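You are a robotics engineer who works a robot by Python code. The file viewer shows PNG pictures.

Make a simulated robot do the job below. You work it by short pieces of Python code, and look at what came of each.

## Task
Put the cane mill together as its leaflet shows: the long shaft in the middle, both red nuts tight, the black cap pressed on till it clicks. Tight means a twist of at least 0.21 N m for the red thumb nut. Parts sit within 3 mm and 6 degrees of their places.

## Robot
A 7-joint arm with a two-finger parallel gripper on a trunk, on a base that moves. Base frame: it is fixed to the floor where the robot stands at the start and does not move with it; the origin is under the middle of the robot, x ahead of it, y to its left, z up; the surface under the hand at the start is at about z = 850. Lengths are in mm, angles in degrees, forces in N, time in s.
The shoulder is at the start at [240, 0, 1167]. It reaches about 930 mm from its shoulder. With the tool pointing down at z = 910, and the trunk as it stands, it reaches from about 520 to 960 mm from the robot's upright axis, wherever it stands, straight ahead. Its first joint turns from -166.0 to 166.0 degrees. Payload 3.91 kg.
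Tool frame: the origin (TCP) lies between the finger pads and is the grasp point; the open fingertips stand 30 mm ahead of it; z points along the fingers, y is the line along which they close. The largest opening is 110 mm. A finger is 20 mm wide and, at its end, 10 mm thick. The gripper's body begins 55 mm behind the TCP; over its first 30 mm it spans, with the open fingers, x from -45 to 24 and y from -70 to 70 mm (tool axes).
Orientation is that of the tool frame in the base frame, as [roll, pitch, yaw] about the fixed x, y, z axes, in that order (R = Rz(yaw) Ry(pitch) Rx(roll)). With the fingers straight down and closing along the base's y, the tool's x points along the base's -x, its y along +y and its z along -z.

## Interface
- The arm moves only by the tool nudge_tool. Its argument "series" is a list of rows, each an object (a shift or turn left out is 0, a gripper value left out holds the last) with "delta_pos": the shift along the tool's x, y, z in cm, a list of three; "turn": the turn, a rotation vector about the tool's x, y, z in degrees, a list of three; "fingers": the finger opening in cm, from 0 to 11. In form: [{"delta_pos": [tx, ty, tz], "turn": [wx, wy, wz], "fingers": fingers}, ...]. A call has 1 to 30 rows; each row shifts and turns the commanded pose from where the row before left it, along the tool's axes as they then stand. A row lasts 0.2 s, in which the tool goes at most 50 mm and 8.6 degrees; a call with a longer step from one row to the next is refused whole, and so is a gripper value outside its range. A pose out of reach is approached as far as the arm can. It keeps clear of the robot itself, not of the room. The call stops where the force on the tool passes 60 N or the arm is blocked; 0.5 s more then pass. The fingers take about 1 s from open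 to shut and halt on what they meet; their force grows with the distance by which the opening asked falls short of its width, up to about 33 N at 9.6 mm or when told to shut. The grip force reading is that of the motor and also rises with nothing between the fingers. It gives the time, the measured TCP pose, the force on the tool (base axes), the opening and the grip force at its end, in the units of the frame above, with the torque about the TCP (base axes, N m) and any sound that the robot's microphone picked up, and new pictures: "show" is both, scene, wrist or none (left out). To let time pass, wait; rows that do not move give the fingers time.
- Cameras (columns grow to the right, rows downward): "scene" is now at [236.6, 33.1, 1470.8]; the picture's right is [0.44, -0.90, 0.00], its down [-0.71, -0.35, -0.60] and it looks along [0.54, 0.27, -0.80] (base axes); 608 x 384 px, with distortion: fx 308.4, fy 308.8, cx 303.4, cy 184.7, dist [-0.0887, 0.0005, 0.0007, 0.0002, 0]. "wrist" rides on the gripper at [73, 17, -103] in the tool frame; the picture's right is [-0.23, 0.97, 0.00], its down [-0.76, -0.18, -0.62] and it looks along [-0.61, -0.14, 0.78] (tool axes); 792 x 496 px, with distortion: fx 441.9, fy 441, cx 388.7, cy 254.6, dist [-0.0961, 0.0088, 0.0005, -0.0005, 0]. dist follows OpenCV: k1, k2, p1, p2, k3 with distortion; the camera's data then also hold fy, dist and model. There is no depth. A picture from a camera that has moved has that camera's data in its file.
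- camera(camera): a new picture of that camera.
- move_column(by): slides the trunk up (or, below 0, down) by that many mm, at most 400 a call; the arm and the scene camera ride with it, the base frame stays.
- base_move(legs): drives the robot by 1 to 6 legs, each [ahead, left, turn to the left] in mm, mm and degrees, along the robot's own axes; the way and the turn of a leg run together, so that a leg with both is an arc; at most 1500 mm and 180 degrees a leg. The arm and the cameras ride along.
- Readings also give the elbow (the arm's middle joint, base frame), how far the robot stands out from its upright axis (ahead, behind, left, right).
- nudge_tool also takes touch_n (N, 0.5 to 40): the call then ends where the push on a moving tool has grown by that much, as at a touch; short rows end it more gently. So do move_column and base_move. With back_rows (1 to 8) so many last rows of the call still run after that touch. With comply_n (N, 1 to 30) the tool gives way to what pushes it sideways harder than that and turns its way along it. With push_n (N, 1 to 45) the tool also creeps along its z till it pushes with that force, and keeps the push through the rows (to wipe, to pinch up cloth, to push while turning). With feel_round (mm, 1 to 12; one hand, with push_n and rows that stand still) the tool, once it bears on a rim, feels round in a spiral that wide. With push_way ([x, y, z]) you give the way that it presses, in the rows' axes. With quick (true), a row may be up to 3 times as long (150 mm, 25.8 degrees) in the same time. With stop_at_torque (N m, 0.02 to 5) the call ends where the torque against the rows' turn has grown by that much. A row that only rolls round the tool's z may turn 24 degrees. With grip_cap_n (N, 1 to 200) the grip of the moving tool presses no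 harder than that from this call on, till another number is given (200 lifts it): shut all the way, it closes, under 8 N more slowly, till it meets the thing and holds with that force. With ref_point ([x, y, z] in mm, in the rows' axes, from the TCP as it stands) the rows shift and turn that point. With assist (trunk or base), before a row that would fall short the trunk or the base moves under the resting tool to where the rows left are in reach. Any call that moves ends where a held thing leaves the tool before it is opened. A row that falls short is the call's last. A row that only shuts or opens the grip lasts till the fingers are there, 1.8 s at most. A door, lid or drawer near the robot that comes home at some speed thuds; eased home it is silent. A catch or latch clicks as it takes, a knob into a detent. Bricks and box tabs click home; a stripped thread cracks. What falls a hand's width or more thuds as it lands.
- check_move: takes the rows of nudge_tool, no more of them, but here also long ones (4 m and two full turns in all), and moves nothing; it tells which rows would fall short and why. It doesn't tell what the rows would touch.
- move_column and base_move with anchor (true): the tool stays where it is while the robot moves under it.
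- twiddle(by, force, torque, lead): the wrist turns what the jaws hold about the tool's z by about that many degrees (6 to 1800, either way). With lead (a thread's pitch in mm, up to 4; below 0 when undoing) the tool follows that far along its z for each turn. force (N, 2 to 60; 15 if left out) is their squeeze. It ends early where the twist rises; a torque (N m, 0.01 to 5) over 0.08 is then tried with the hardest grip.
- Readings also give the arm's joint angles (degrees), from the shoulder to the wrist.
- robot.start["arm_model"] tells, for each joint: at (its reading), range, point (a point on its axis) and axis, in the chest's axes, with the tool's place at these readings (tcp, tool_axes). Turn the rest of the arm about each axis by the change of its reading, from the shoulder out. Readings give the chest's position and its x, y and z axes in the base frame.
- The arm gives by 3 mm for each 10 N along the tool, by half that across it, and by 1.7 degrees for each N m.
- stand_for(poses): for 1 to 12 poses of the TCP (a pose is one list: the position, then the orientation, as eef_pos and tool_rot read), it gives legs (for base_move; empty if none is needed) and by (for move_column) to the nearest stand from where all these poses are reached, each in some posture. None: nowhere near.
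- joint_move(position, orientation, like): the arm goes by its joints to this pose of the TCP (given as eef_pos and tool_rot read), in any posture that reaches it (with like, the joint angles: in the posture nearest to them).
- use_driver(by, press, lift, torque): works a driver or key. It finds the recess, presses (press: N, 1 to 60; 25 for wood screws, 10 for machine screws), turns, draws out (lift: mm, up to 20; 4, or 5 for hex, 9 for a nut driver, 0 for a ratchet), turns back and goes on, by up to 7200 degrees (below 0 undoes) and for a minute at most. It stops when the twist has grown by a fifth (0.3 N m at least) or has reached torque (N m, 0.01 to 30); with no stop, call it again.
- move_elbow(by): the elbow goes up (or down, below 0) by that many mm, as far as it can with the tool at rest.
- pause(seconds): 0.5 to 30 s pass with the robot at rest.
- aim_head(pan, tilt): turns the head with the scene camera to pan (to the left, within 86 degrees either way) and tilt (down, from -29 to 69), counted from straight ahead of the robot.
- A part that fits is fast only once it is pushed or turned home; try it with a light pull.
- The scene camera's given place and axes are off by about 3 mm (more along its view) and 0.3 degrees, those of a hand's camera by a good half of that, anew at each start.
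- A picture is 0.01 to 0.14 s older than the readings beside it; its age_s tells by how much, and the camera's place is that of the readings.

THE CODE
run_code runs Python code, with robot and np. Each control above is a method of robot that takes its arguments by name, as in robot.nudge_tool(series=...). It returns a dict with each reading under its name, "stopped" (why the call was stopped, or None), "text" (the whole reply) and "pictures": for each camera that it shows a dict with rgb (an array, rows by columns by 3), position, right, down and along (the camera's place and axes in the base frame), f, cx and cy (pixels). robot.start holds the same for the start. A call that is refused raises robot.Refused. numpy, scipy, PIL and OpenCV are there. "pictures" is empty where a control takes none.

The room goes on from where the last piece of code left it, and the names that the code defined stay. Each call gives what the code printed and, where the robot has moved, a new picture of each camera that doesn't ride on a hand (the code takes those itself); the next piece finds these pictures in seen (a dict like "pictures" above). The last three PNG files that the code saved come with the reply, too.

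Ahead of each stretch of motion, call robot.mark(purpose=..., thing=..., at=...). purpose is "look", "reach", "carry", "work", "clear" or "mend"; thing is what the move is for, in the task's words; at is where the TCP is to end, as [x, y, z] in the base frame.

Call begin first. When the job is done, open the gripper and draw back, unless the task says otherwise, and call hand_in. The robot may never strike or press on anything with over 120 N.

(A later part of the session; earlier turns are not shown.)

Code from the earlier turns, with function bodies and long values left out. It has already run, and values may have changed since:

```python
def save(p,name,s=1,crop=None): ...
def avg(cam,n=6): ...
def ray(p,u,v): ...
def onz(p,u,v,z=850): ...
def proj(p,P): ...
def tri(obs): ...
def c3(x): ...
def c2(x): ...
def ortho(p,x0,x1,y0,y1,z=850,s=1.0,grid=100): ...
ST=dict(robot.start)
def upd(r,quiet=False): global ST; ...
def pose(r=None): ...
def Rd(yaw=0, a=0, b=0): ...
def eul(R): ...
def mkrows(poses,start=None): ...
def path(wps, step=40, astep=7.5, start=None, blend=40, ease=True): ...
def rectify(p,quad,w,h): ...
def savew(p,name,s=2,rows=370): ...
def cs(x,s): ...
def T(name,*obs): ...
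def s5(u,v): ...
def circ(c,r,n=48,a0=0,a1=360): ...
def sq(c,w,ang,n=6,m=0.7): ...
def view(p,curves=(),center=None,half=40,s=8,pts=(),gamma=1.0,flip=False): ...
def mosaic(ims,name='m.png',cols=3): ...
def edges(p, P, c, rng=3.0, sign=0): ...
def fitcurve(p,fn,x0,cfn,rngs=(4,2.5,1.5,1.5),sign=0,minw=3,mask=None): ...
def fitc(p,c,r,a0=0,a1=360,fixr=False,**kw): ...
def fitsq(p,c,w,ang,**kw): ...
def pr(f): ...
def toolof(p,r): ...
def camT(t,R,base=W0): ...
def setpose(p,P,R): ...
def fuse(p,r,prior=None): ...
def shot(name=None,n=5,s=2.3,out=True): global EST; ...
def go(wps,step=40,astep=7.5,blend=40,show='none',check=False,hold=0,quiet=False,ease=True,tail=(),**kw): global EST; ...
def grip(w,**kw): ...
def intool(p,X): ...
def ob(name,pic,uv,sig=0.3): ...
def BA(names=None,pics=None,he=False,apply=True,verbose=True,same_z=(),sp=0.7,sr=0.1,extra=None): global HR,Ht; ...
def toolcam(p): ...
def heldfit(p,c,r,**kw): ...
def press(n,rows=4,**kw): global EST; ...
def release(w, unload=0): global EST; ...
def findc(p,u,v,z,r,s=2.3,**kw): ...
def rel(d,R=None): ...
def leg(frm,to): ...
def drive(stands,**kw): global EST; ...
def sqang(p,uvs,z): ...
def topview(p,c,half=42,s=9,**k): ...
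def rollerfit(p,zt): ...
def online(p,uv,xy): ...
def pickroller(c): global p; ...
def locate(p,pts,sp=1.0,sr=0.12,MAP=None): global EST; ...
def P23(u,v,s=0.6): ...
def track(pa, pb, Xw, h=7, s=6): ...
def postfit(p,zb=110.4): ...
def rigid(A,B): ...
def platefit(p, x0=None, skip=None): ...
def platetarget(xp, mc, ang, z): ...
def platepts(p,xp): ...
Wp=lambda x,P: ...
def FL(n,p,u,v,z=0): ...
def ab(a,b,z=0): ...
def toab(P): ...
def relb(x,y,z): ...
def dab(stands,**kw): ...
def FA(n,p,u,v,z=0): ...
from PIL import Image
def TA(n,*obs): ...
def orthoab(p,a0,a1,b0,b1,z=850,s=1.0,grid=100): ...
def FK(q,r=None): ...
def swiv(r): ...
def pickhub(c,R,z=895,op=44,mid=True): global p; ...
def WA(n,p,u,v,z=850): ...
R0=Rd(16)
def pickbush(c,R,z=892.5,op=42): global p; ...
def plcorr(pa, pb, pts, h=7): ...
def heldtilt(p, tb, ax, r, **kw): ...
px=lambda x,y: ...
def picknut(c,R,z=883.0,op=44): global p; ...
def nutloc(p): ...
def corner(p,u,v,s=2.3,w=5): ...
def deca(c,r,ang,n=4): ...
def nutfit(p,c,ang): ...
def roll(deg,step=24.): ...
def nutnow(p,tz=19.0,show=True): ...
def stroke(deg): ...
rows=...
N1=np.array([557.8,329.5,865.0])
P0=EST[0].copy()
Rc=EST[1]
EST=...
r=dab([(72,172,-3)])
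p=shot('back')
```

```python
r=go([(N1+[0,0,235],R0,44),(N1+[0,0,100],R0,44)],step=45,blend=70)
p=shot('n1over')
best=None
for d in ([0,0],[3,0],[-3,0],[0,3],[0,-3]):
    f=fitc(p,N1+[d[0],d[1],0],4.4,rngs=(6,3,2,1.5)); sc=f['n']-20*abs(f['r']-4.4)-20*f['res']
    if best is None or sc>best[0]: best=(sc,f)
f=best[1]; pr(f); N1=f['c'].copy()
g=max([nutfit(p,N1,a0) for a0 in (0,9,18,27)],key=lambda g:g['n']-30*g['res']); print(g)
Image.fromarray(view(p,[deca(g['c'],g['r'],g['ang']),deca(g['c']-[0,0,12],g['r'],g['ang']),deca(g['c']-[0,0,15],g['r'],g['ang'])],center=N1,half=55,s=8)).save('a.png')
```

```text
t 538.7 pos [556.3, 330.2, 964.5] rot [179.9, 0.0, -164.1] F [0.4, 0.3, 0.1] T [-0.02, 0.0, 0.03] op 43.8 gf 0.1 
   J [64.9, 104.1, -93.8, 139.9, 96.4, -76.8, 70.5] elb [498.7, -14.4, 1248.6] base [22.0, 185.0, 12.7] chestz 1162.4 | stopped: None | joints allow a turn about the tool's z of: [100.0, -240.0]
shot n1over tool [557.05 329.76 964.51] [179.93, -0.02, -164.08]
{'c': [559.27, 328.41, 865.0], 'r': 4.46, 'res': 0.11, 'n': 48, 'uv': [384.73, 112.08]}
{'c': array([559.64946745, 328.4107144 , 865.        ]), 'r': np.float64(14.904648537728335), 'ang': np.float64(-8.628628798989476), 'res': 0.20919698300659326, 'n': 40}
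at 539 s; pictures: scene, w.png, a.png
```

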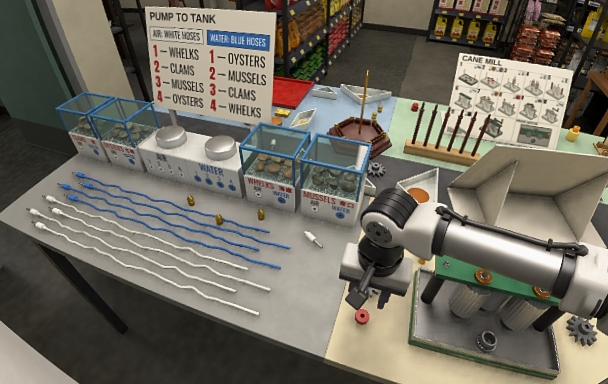

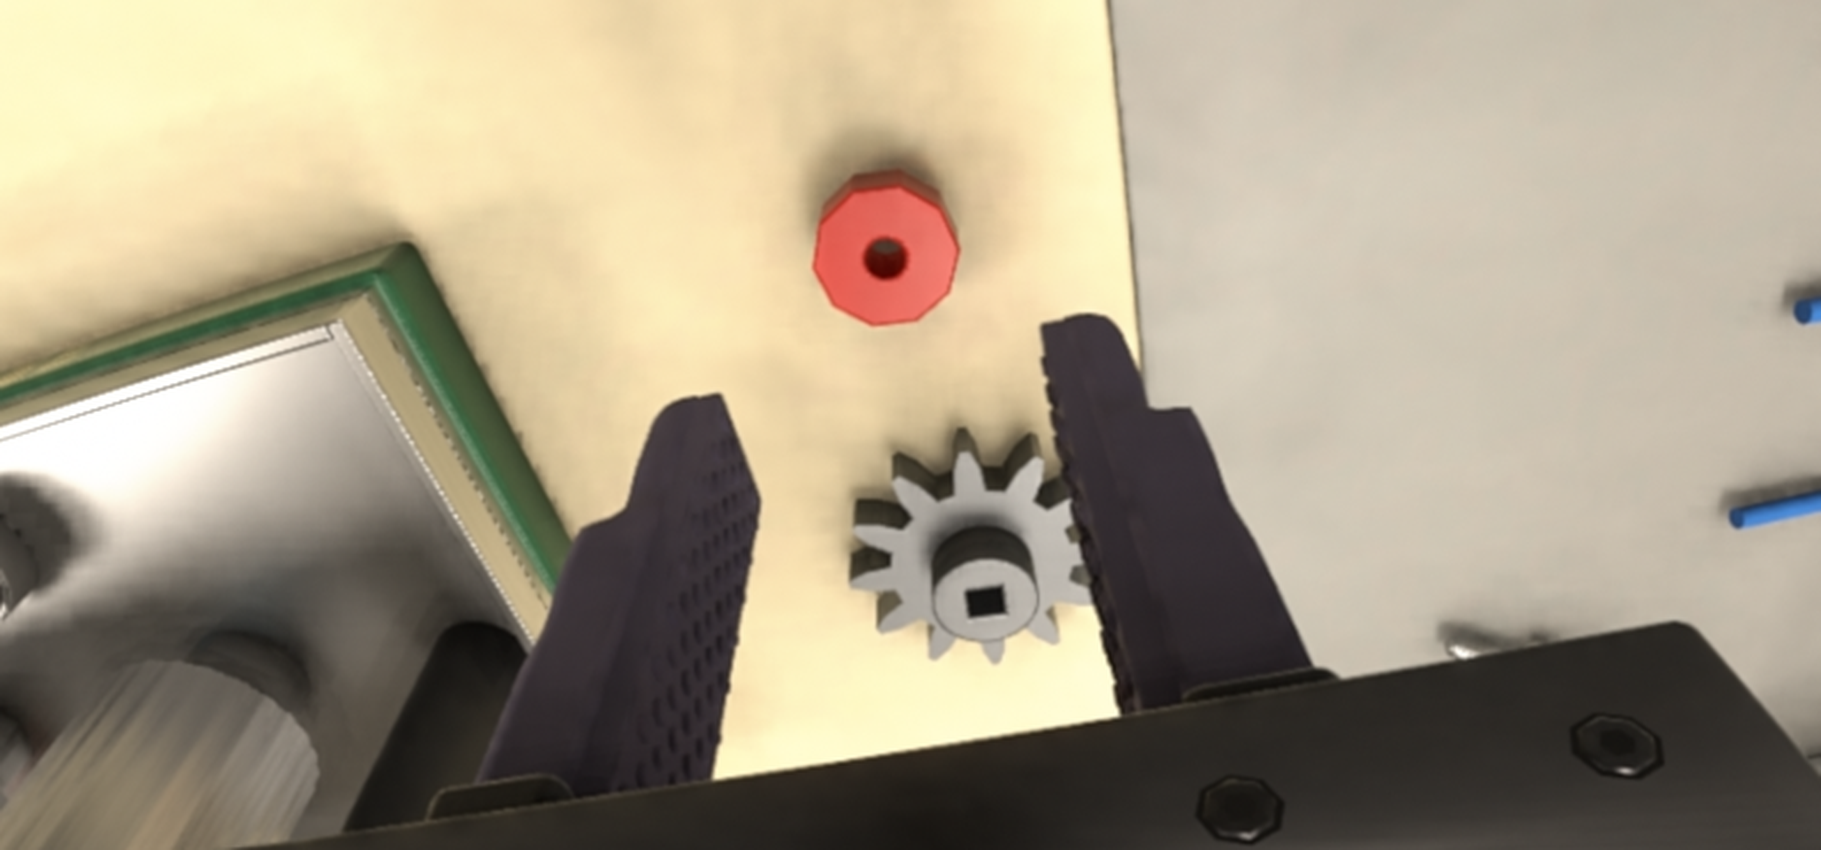

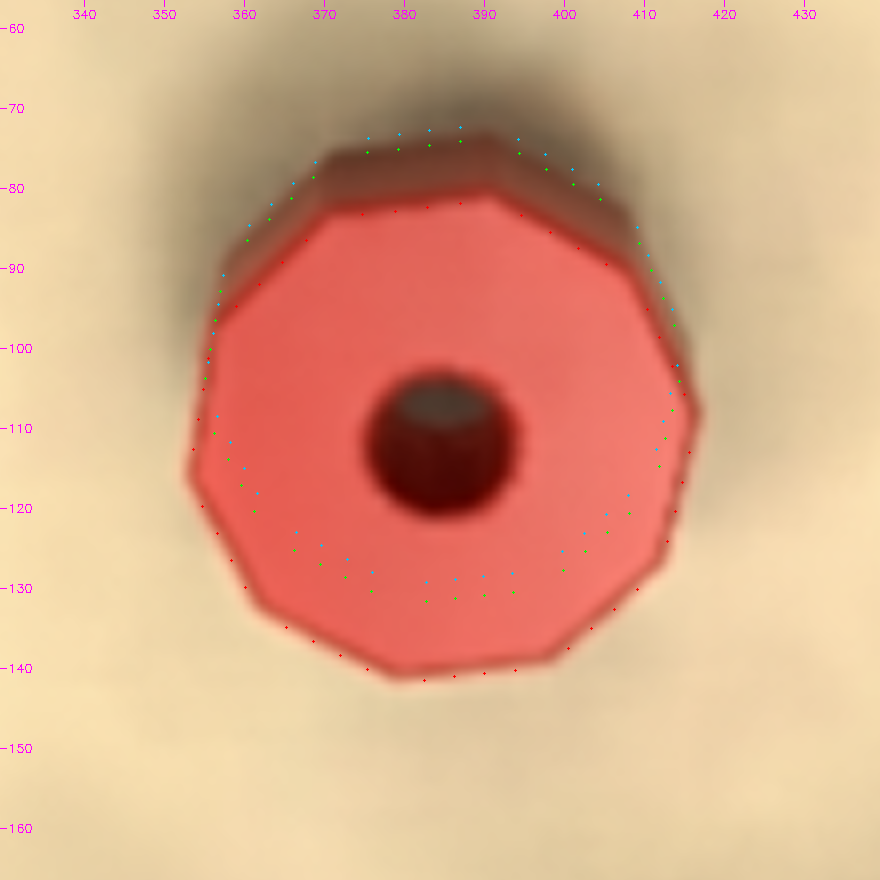

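```python
def picknut(c,R,z=885.0,op=44):
    global p
    r=go([([c[0],c[1],z+28],R,op),([c[0],c[1],z],None,op)],step=25,blend=10)
    p=shot('pre',out=False)
    best=None
    for d in ([0,0],[2,0],[-2,0],[0,2],[0,-2]):
        c0=p['tp']+p['tR'].apply([d[0],d[1],21]); c0[2]=865
        f=fitc(p,c0,4.4,rngs=(5,3,2,1.5)); sc=f['n']-20*abs(f['r']-4.4)-20*f['res']
        if best is None or sc>best[0]: best=(sc,f)
    f=best[1]; pr(f); t=intool(p,f['c']); print(t)
    if not(np.abs(t[:2]).max()<2.0 and f['n']>35 and abs(f['r']-4.4)<0.5):
        savew(p,'w.png',2.3); raise Exception('nut not centred between the fingers')
    r=grip(0); assert 25<r['opening']<30
    return t
t=picknut(N1+[0.2,0,0],Rd(27.4)); tn=np.array([t[0],-0.4,t[2]])
RS=Rd(122)
tgt=np.array([665.8,231.0,0])-RS.apply(tn*[1,1,0])
robot.mark(purpose="carry",thing="red nut",at=[float(tgt[0]),float(tgt[1]),1046.0])
r=go([(N1+[0,0,215],Rd(70)),([tgt[0],tgt[1],1105],Rd(112)),([tgt[0],tgt[1],1092],RS)],step=42,astep=8.2,blend=40)
p=shot('n1rod')
tn,ang=nutnow(p,tn[2],False)
Image.fromarray(view(p,[circ([665.8,231,1012],3.0)],center=(390,160),half=(70,90),s=6)).save('a.png')
```

```text
t 540.3 pos [560.3, 328.1, 884.1] rot [-179.9, -0.1, -152.6] F [0.9, 0.2, -0.5] T [-0.01, 0.01, 0.01] op 43.8 gf 0.0 
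   J [61.9, 97.8, -107.4, 137.9, 82.3, -72.6, 61.3] elb [517.3, -13.0, 1202.6] base [22.0, 185.0, 12.7] chestz 1163.6 | stopped: None | joints allow a turn about the tool's z of: [110.0, -230.0]
shot pre tool [560.27 327.97 884.85] [-179.92, -0.11, -152.58]
{'c': [560.14, 328.41, 865.0], 'r': 4.72, 'res': 0.25, 'n': 48, 'uv': [389.49, 196.52]}
[-0.12681843  0.47547881 19.84904289]
t 541.3 pos [560.4, 328.1, 884.2] rot [-179.9, -0.1, -152.6] F [0.0, -0.1, -0.3] T [0.01, -0.03, 0.0] op 28.6 gf 33.0 
   J [61.9, 97.8, -107.4, 137.9, 82.3, -72.6, 61.3] elb [517.3, -13.0, 1202.6] base [22.1, 185.0, 12.7] chestz 1163.6 | stopped: None | mean force: [-0.15, 0.3, -0.07] joints allow a turn about the tool's z of: [110.0, -230.0]
t 544.3 pos [666.7, 230.6, 1092.7] rot [179.7, 0.0, -58.1] F [0.1, 0.9, -0.2] T [0.01, 0.01, -0.02] op 28.5 gf 32.8 
   J [74.2, 100.7, -74.9, 118.2, 106.8, -98.0, -62.5] elb [454.9, -55.8, 1235.9] base [22.1, 185.0, 12.7] chestz 1162.0 | stopped: None | joints allow a turn about the tool's z of: [110.0, -110.0]
shot n1rod tool [ 666.76  230.96 1092.03] [179.77, 0.02, -58.11]
nut in tool [ 0.1  -0.19 19.85] hole r 4.1 outer [ 0.04 -0.38 19.85] 15.18 ang 1.1 37
at 544 s; pictures: scene, w.png, a.png
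```

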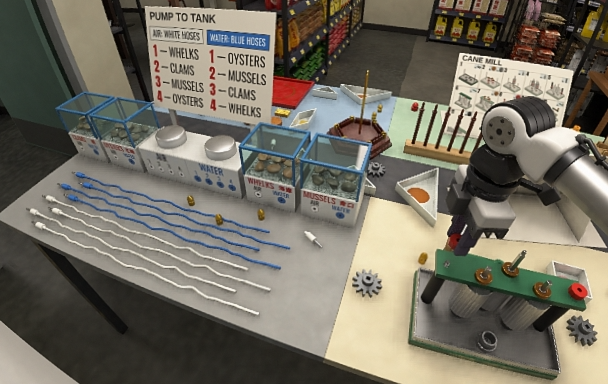

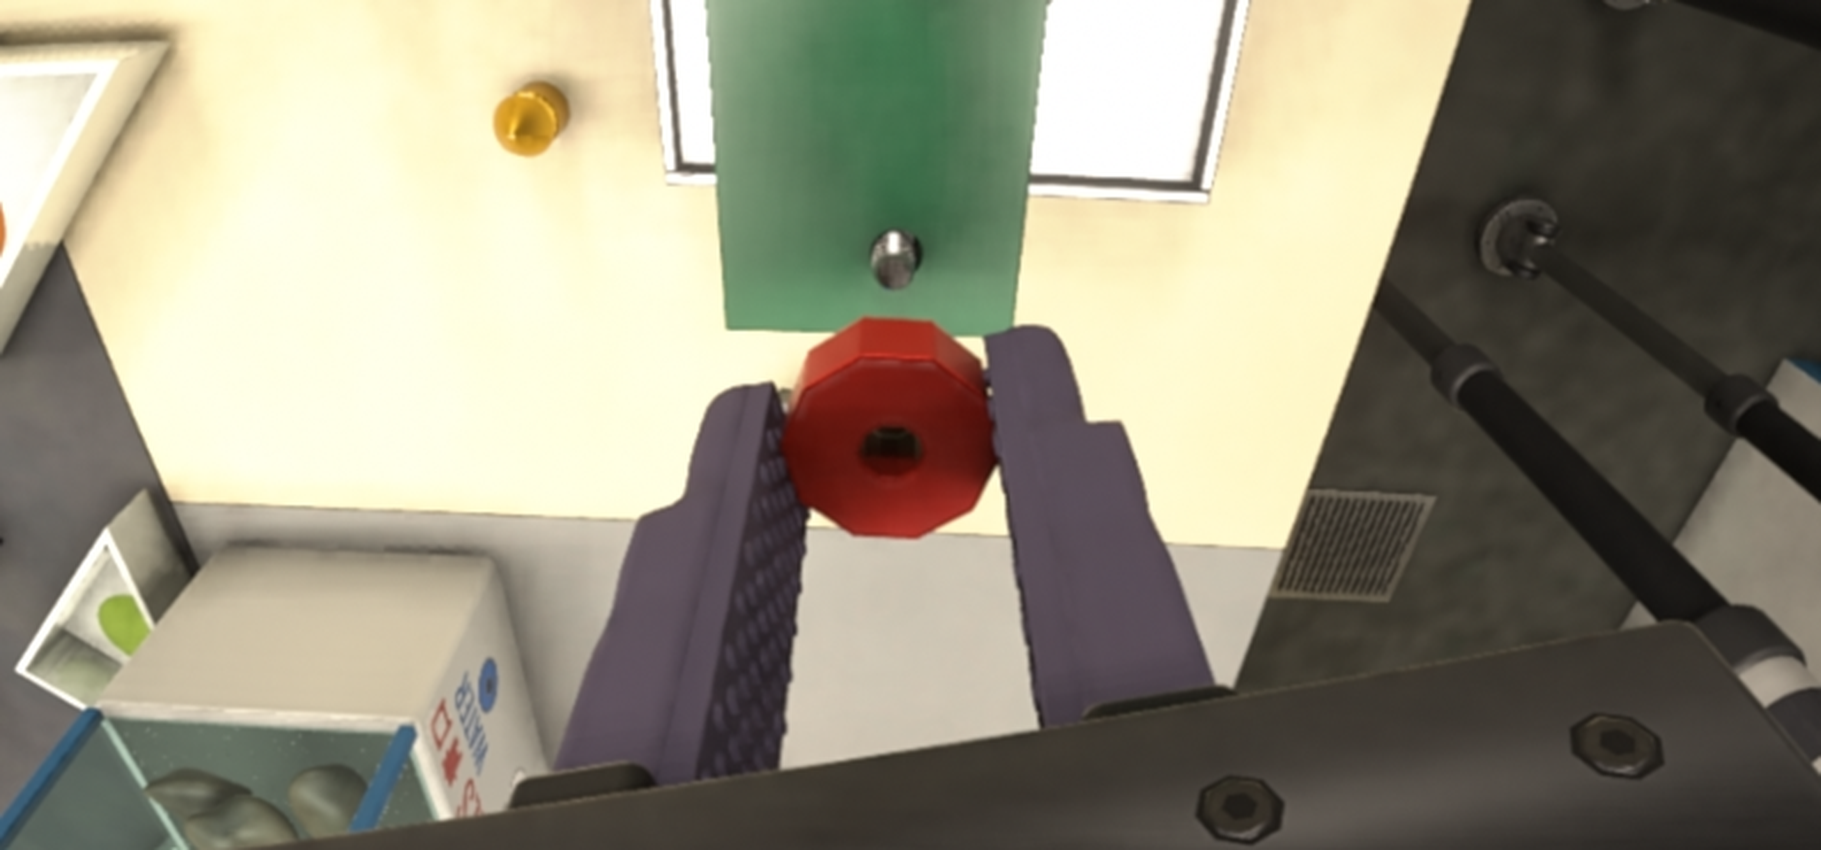

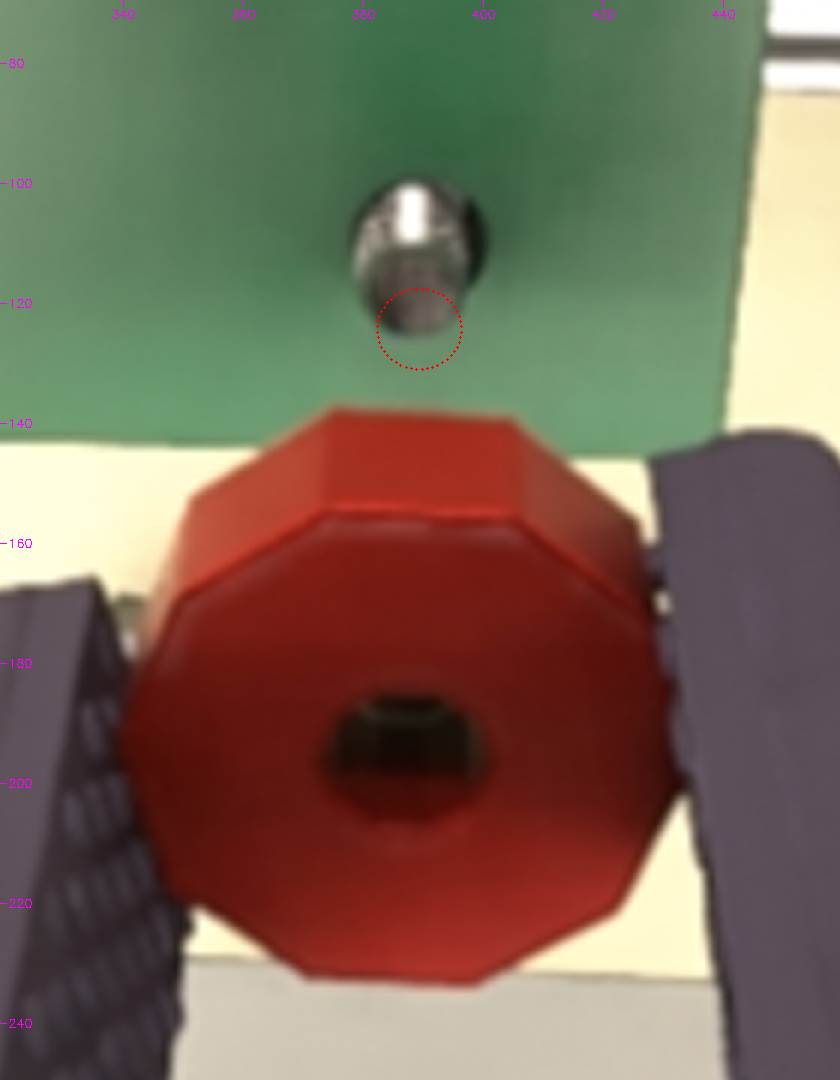

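```python
tn=np.array([0.05,-0.33,19.85])
ROD=onz(p,388.2,118.7,1012); print(ROD.round(2))
pOver=p
MAPL={'c1':onz(p,cs(726,2.3),cs(329,2.3),1003),'t1':onz(p,cs(668,2.3),cs(183,2.3),880),'t2':onz(p,cs(1208,2.3),cs(202,2.3),880),'cone':onz(p,cs(522,2.3),cs(124,2.3),880)}
print({k:v.round(1).tolist() for k,v in MAPL.items()}, 'plate corner2',onz(p,cs(1013,2.3),cs(335,2.3),1003).round(1))
tg=np.array([ROD[0],ROD[1],1015.0])-RS.apply(tn+[0,0,15])
r=go([(tg,RS)],step=14)
p=shot('n1low')
for n,Xw in MAPL.items():
    uv,m,dd=track(pOver,p,Xw,h=6); print(n,np.round(uv,1),round(m,2),dd.round(2))
bot=p['tp']+p['tR'].apply(tn+[0,0,15]); print('rod-bottom',(ROD-bot).round(2))
```

```text
[ 667.11  228.75 1012.  ]
{'c1': [694.0, 253.6, 1003.0], 't1': [724.4, 271.4, 880.0], 't2': [566.0, 223.3, 880.0], 'cone': [769.6, 267.2, 880.0]} plate corner2 [ 639.1  236.5 1003. ]
t 545.6 pos [664.2, 230.3, 1051.3] rot [-179.6, 0.1, -57.7] F [0.4, 0.5, 1.0] T [0.01, -0.01, 0.01] op 28.5 gf 33.3 
   J [75.1, 98.1, -79.0, 120.7, 102.4, -94.8, -62.7] elb [453.0, -60.5, 1216.2] base [22.1, 185.0, 12.7] chestz 1158.5 | stopped: None | joints allow a turn about the tool's z of: [170.0, -110.0]
shot n1low tool [ 664.96  229.76 1051.16] [-179.63, 0.03, -57.74]
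c1 [298.9 179.5] 0.59 [ 0.27 -3.44  0.  ]
t1 [279.3 100.9] 0.95 [-1.16  1.55  0.  ]
t2 [541.  113.8] 0.97 [-1.62  2.38  0.  ]
cone [208.4  71.7] 0.97 [-1.15  1.18  0.  ]
rod-bottom [ 1.67 -1.28 -4.32]
at 546 s; pictures: scene, w.png
```

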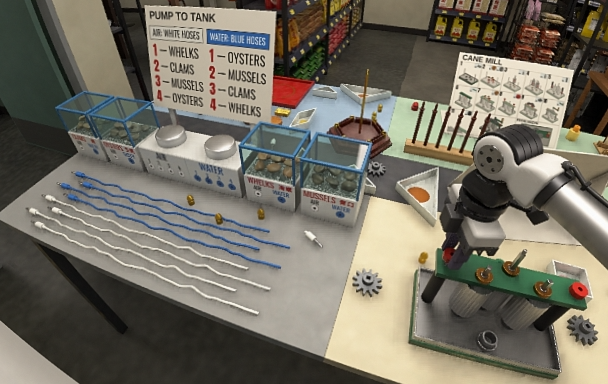

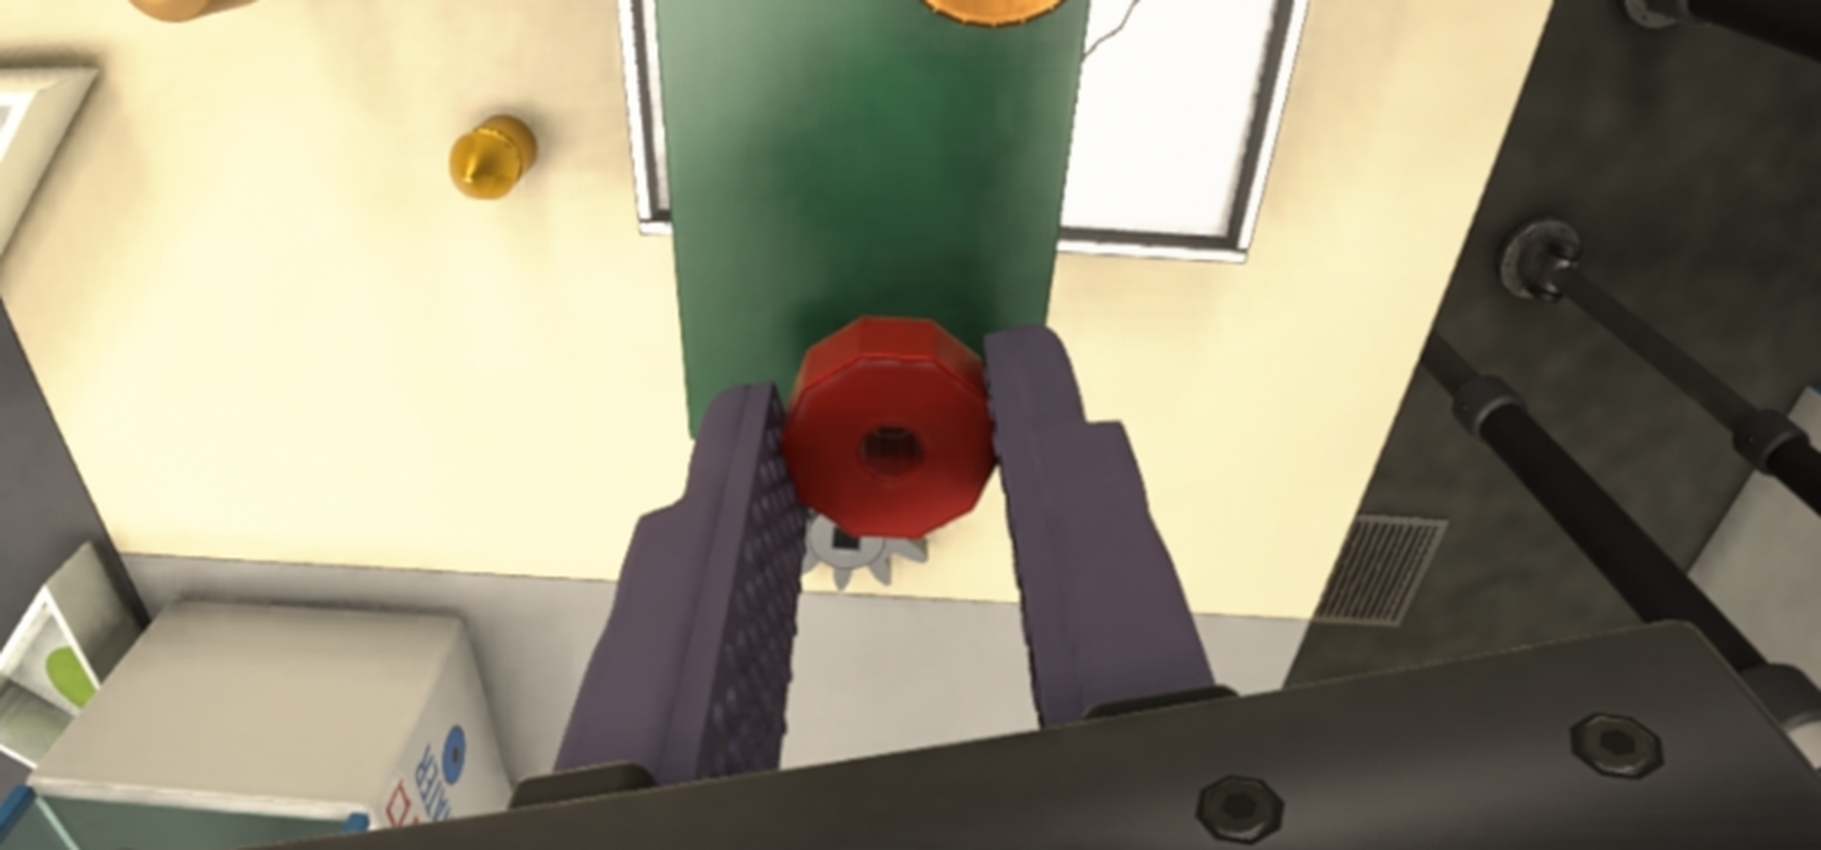

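```python
print('corner now',onz(p,cs(692,2.3),cs(438,2.3),1003).round(2))
pts={n:track(pOver,p,MAPL[n],h=6)[0] for n in ('t1','t2','cone')}
pts={n:[*uv,1.0] for n,uv in pts.items()}; pts['c1']=[cs(692,2.3),cs(438,2.3),0.7]
locate(p,pts,sp=2.0,sr=0.2,MAP=MAPL)
bot=p['tp']+p['tR'].apply(tn+[0,0,15]); d=ROD-bot; print('rod-bottom',d.round(2))
assert np.abs(d[:2]).max()<1.6
P0=EST[0].copy(); Rc=EST[1]
r=go([(P0+[d[0],d[1],-2.5],Rc),(P0+[d[0],d[1],-12],Rc)],step=1.8,blend=0,ease=False,touch_n=5)
p=shot('n1on',out=False)
```

```text
corner now [ 692.67  254.57 1003.  ]
locate [ 1.36 -1.14  0.2  -0.14 -0.01  0.14] {'t1': [0.3, -0.2], 't2': [0.1, -1.0], 'cone': [0.3, 0.2], 'c1': [-0.2, 0.2]}
rod-bottom [ 0.3  -0.06 -4.51]
t 547.4 pos [666.3, 228.9, 1043.9] rot [-179.7, 0.2, -57.7] F [-1.1, 2.9, -0.3] T [0.09, 0.03, 0.01] op 28.5 gf 32.9 
   J [75.1, 97.4, -79.7, 120.8, 101.6, -94.5, -62.8] elb [454.7, -63.7, 1209.3] base [22.0, 185.0, 12.7] chestz 1158.4 | stopped: stopped in row 6: the force on the tool changed by as much as was asked; the commanded pose now lies on the row's line, as far along as the tool got | joints allow a turn about the tool's z of: [180.0, -110.0] stopped in row 6: the force on the tool changed by as much as was asked; the commanded pose now lies on the row's line, as far along as the tool got
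shot n1on tool [ 666.83  229.32 1044.39] [-179.66, 0.19, -57.67]
at 547 s; pictures: scene
```

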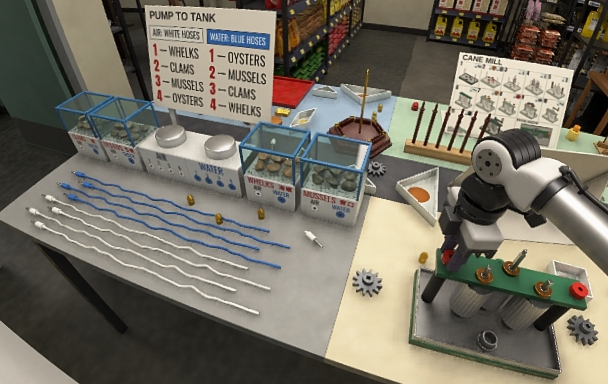

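```python
robot.mark(purpose="work",thing="red nut",at=[666.5,229.5,1038.0])
dl=EST[1].inv().apply([-0.15,0.45,0])/10
rows=[{'delta_pos':[float(x) for x in dl]},{'delta_pos':[0,0,0]}]+stroke(204)
c=robot.check_move(series=rows); print(c['text'])
if 'every row is in reach' in c['text']:
    r=upd(robot.nudge_tool(series=rows,push_n=4,stop_at_torque=0.14,grip_cap_n=18,show='none')); EST=pose(r)
    p=shot('n1t1'); tnn,ang=nutnow(p,19.85)
```

```text
every row is in reach
t 550.4 pos [665.9, 229.9, 1040.9] rot [179.7, -0.2, 98.4] F [-1.2, 1.3, 4.9] T [-0.01, 0.03, 0.03] op 28.0 gf 16.3 
   J [76.3, 107.7, -86.0, 121.0, 107.1, -83.9, 138.7] elb [440.8, -56.9, 1273.8] base [22.1, 185.0, 12.7] chestz 1158.6 | stopped: None | joints allow a turn about the tool's z of: [30.0, -310.0]
shot n1t1 tool [ 665.77  230.58 1040.73] [179.65, -0.27, 98.33]
nut in tool [-0.82 -0.25 19.85] hole r 4.36 outer [-0.63 -0.12 19.85] 15.4 ang 4.4 36
at 550 s; pictures: scene, w.png, a.png
```

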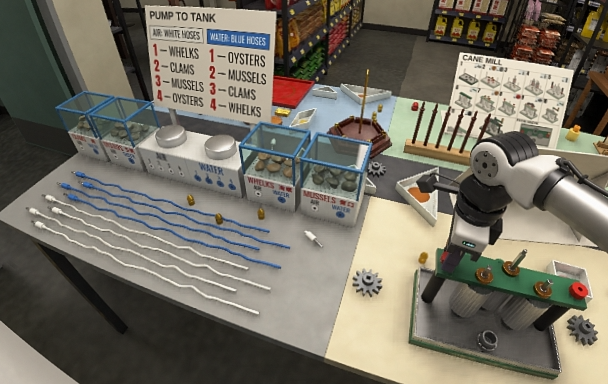

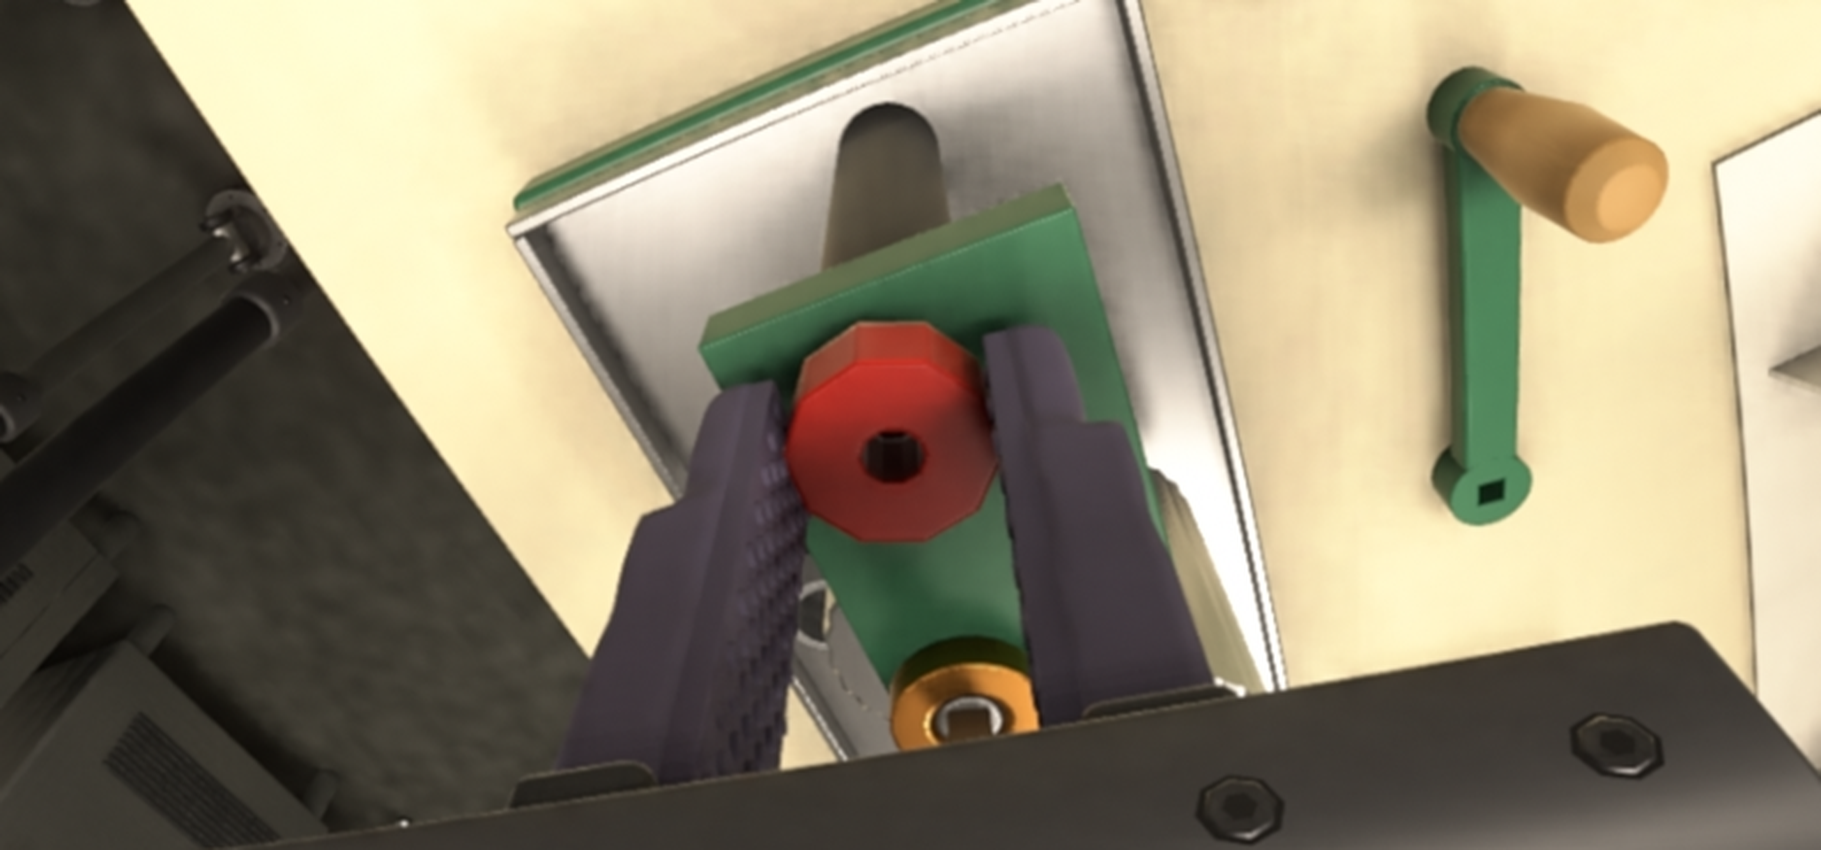

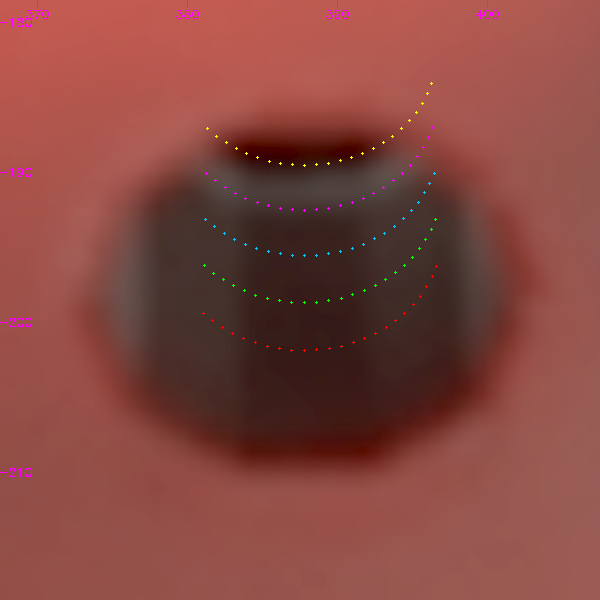

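```python
tot=0
for k in range(4):
    rows=[{'fingers':3.8}]+stroke(-288)+[{'delta_pos':[0,0,0.07 if k else 0.0],'fingers':3.4},{'fingers':0}]+stroke(288)
    assert len(rows)<=30
    r=upd(robot.nudge_tool(series=rows,stop_at_torque=0.13,grip_cap_n=18,show='none')); EST=pose(r)
    p=shot('n1s%d'%k,out=(k==3 or bool(r['stopped']))); tnn,ang=nutnow(p,18)
    if r['stopped'] or np.abs(tnn[:2]).max()>4: savew(p,'w.png',2.3); break
```

```text
t 558.5 pos [665.9, 230.7, 1038.0] rot [179.9, -0.2, 98.1] F [-0.7, 2.1, 0.0] T [-0.02, 0.02, 0.0] op 29.0 gf 16.0 
   J [76.3, 108.1, -86.5, 121.0, 107.4, -83.4, 139.1] elb [440.1, -53.0, 1272.1] base [22.1, 185.0, 12.7] chestz 1158.3 | stopped: None | joints allow a turn about the tool's z of: [30.0, -310.0]
shot n1s0 tool [ 666.06  230.96 1038.36] [179.89, -0.26, 97.99]
nut in tool [-1.28 -0.21 18.  ] hole r 4.37 outer [-1.39 -0.23 18.  ] 15.14 ang 7.0 34
t 566.2 pos [665.1, 231.5, 1037.7] rot [179.9, -0.1, 98.2] F [0.0, 2.2, 0.9] T [0.01, 0.03, 0.05] op 27.4 gf 15.9 
   J [76.1, 106.8, -85.7, 121.0, 106.5, -84.8, 139.4] elb [446.7, -55.6, 1262.8] base [22.0, 185.0, 12.7] chestz 1156.4 | stopped: None | joints allow a turn about the tool's z of: [30.0, -310.0]
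shot n1s1 tool [ 665.12  231.95 1038.05] [179.87, -0.13, 98.08]
nut in tool [-1.46 -0.25 18.  ] hole r 4.32 outer [-1.22e+00 -1.00e-02  1.80e+01] 15.37 ang 4.0 34
t 573.7 pos [666.3, 229.2, 1036.2] rot [179.9, -0.2, 98.0] F [-2.4, 1.1, -2.3] T [0.0, -0.01, 0.05] op 29.1 gf 15.5 
   J [76.3, 108.7, -86.9, 121.0, 107.7, -82.8, 138.9] elb [439.5, -52.8, 1274.5] base [22.1, 185.0, 12.7] chestz 1156.7 | stopped: None | joints allow a turn about the tool's z of: [30.0, -310.0]
shot n1s2 tool [ 666.33  230.02 1036.54] [179.95, -0.24, 97.93]
nut in tool [-0.22 -0.2  18.  ] hole r 4.3 outer [-0.    0.02 18.  ] 15.35 ang 4.3 36
t 581.3 pos [666.2, 229.9, 1036.4] rot [179.8, -0.1, 98.2] F [-1.6, 2.0, -0.8] T [0.01, 0.08, 0.01] op 28.1 gf 16.4 
   J [76.2, 107.7, -86.5, 121.1, 106.9, -83.7, 139.2] elb [443.6, -53.0, 1268.4] base [22.0, 185.0, 12.7] chestz 1156.6 | stopped: None | joints allow a turn about the tool's z of: [30.0, -310.0]
shot n1s3 tool [ 666.14  230.29 1036.4 ] [179.75, -0.12, 98.12]
nut in tool [-0.42 -0.15 18.  ] hole r 4.3 outer [-0.26 -0.   18.  ] 15.25 ang 5.0 35
at 581 s; pictures: scene, w.png, a.png
```

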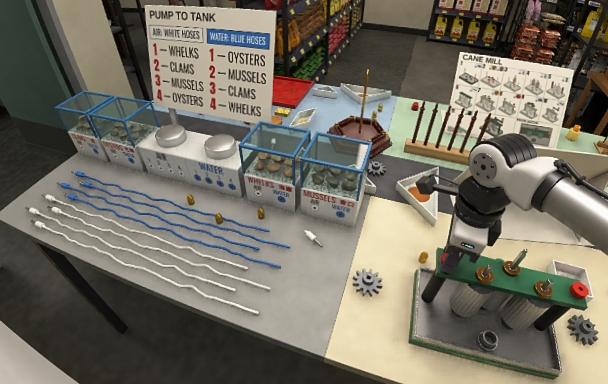

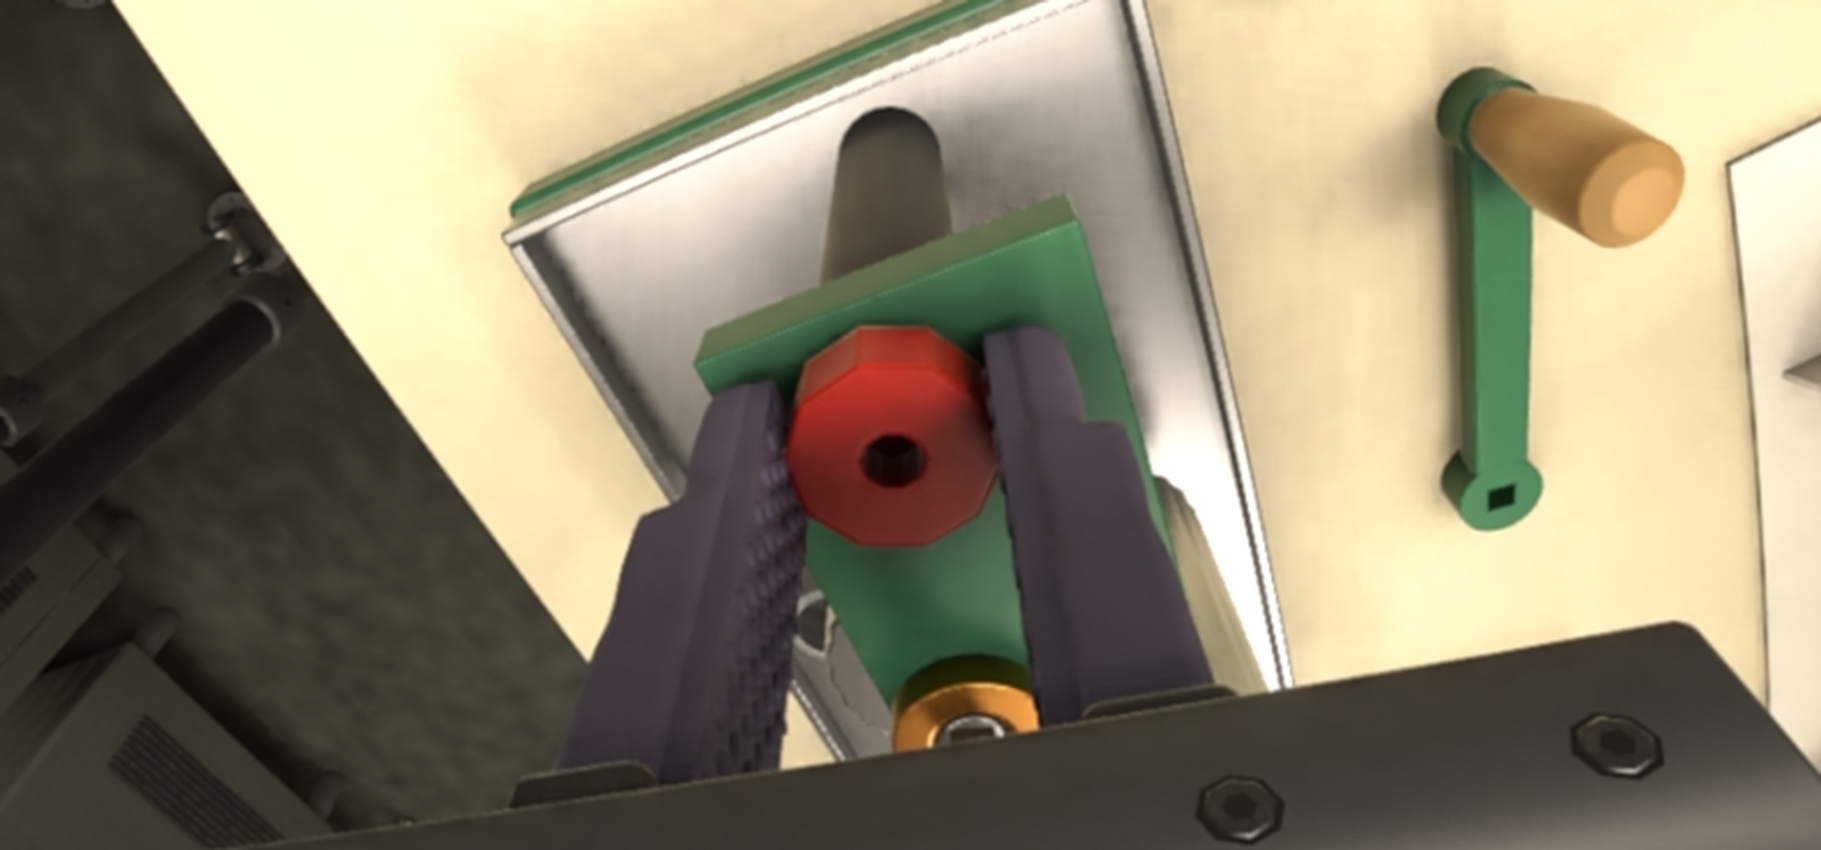

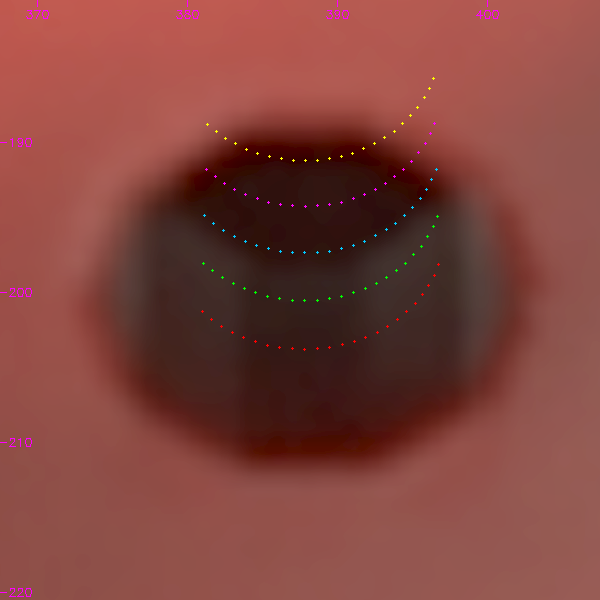

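```python
rows=[{'fingers':3.8}]+stroke(-288)+[{'delta_pos':[0,0,0.0],'fingers':3.4},{'fingers':0}]+stroke(288)
r=upd(robot.nudge_tool(series=rows,stop_at_torque=0.13,grip_cap_n=18,show='none')); EST=pose(r)
p=shot('n1s4'); tnn,ang=nutnow(p,18)
```

```text
t 587.7 pos [666.4, 229.1, 1036.4] rot [-179.8, 0.0, -78.2] F [1.0, 0.0, 0.5] T [-0.01, -0.03, -0.09] op 27.2 gf 14.4 
   J [75.7, 101.8, -83.3, 121.0, 103.4, -89.5, -43.2] elb [451.2, -61.4, 1236.8] base [22.1, 185.0, 12.7] chestz 1158.6 | stopped: stopped in row 23: the torque grew by the amount asked; the commanded pose is now the measured one | joints allow a turn about the tool's z of: [140.0, -130.0] stopped in row 23: the torque grew by the amount asked; the commanded pose is now the measured one
shot n1s4 tool [ 666.62  228.99 1036.64] [-179.79, -0.06, -78.17]
nut in tool [-1.01  0.02 18.  ] hole r 4.37 outer [-1.04  0.14 18.  ] 14.77 ang 14.0 37
at 588 s; pictures: scene, w.png, a.png
```

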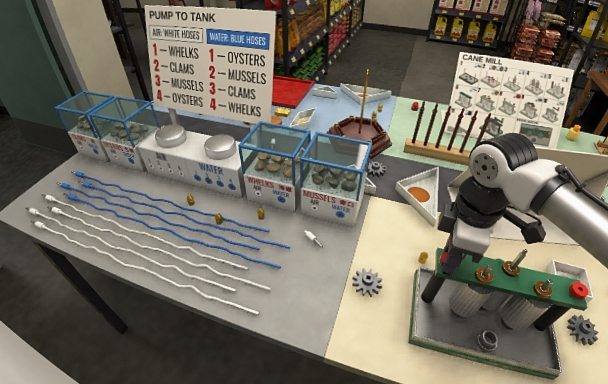

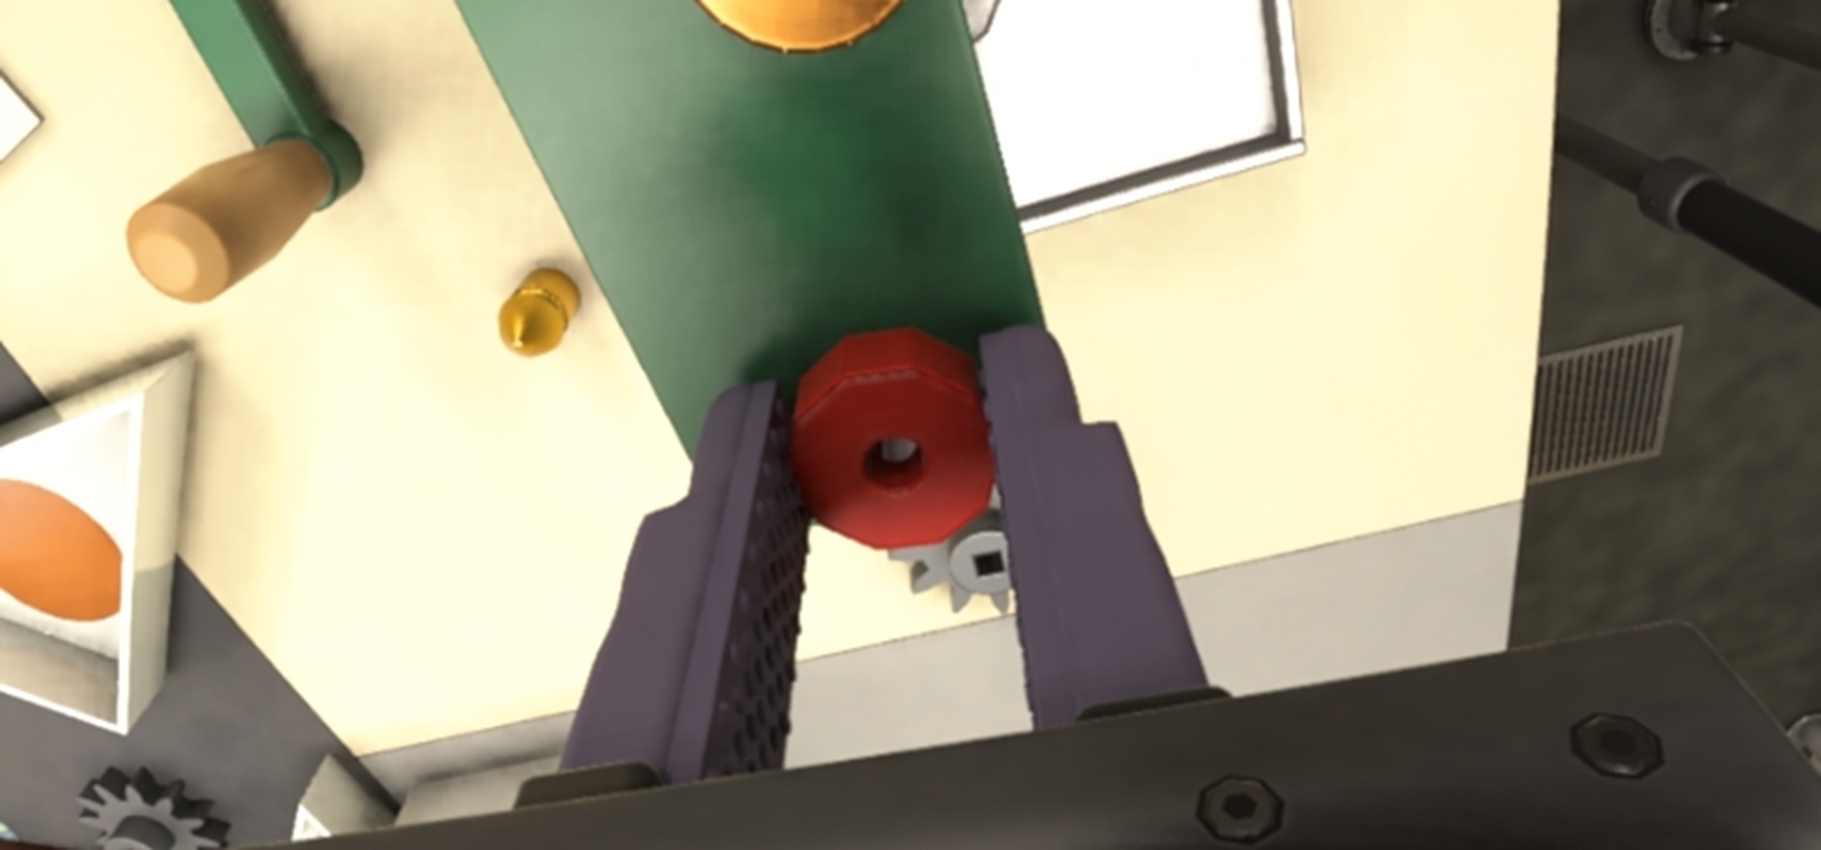

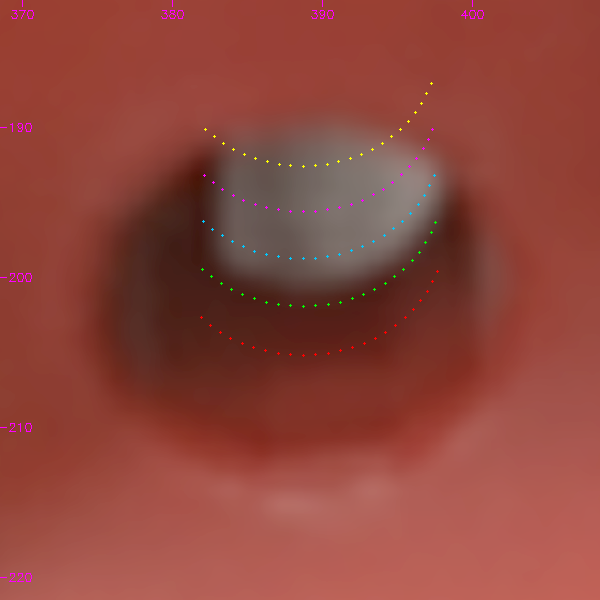

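```python
r=upd(robot.nudge_tool(series=[{'fingers':0},{'delta_pos':[0,0,0]}],grip_cap_n=200,show='none'))
T0=-r['ft_torque'][2]; print('base twist',T0)
r=upd(robot.nudge_tool(series=[{'turn':[0,0,2.0]} for i in range(18)],stop_at_torque=float(np.clip(0.30-T0,0.1,0.3)),show='none')); EST=pose(r)
p=shot('n1tight'); tnn,ang=nutnow(p,18)
```

```text
t 588.2 pos [666.4, 229.1, 1036.4] rot [-179.8, 0.0, -77.8] F [-0.1, 0.1, -0.1] T [-0.26, 0.08, -0.02] op 27.2 gf 31.5 
   J [75.7, 101.7, -83.3, 121.0, 103.3, -89.5, -43.5] elb [451.2, -61.4, 1236.8] base [22.1, 185.0, 12.7] chestz 1158.6 | stopped: None | mean force: [-0.08, -0.57, -0.03] joints allow a turn about the tool's z of: [140.0, -130.0]
base twist 0.02
t 591.0 pos [666.2, 229.1, 1036.3] rot [-179.9, -0.2, -87.2] F [-0.7, 0.1, 0.7] T [0.02, -0.41, -0.15] op 27.2 gf 31.4 
   J [75.7, 102.1, -83.5, 121.0, 103.5, -89.3, -34.2] elb [451.1, -60.9, 1239.7] base [22.1, 185.0, 12.7] chestz 1158.6 | stopped: stopped in row 6: the torque grew by the amount asked; the commanded pose is now the measured one | joints allow a turn about the tool's z of: [130.0, -140.0] stopped in row 6: the torque grew by the amount asked; the commanded pose is now the measured one
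shot n1tight tool [ 666.48  228.95 1036.32] [-179.9, -0.18, -87.19]
nut in tool [-0.98  0.08 18.  ] hole r 4.43 outer [-1.06 -0.05 18.  ] 14.74 ang 15.1 34
at 591 s; pictures: scene, w.png, a.png
```

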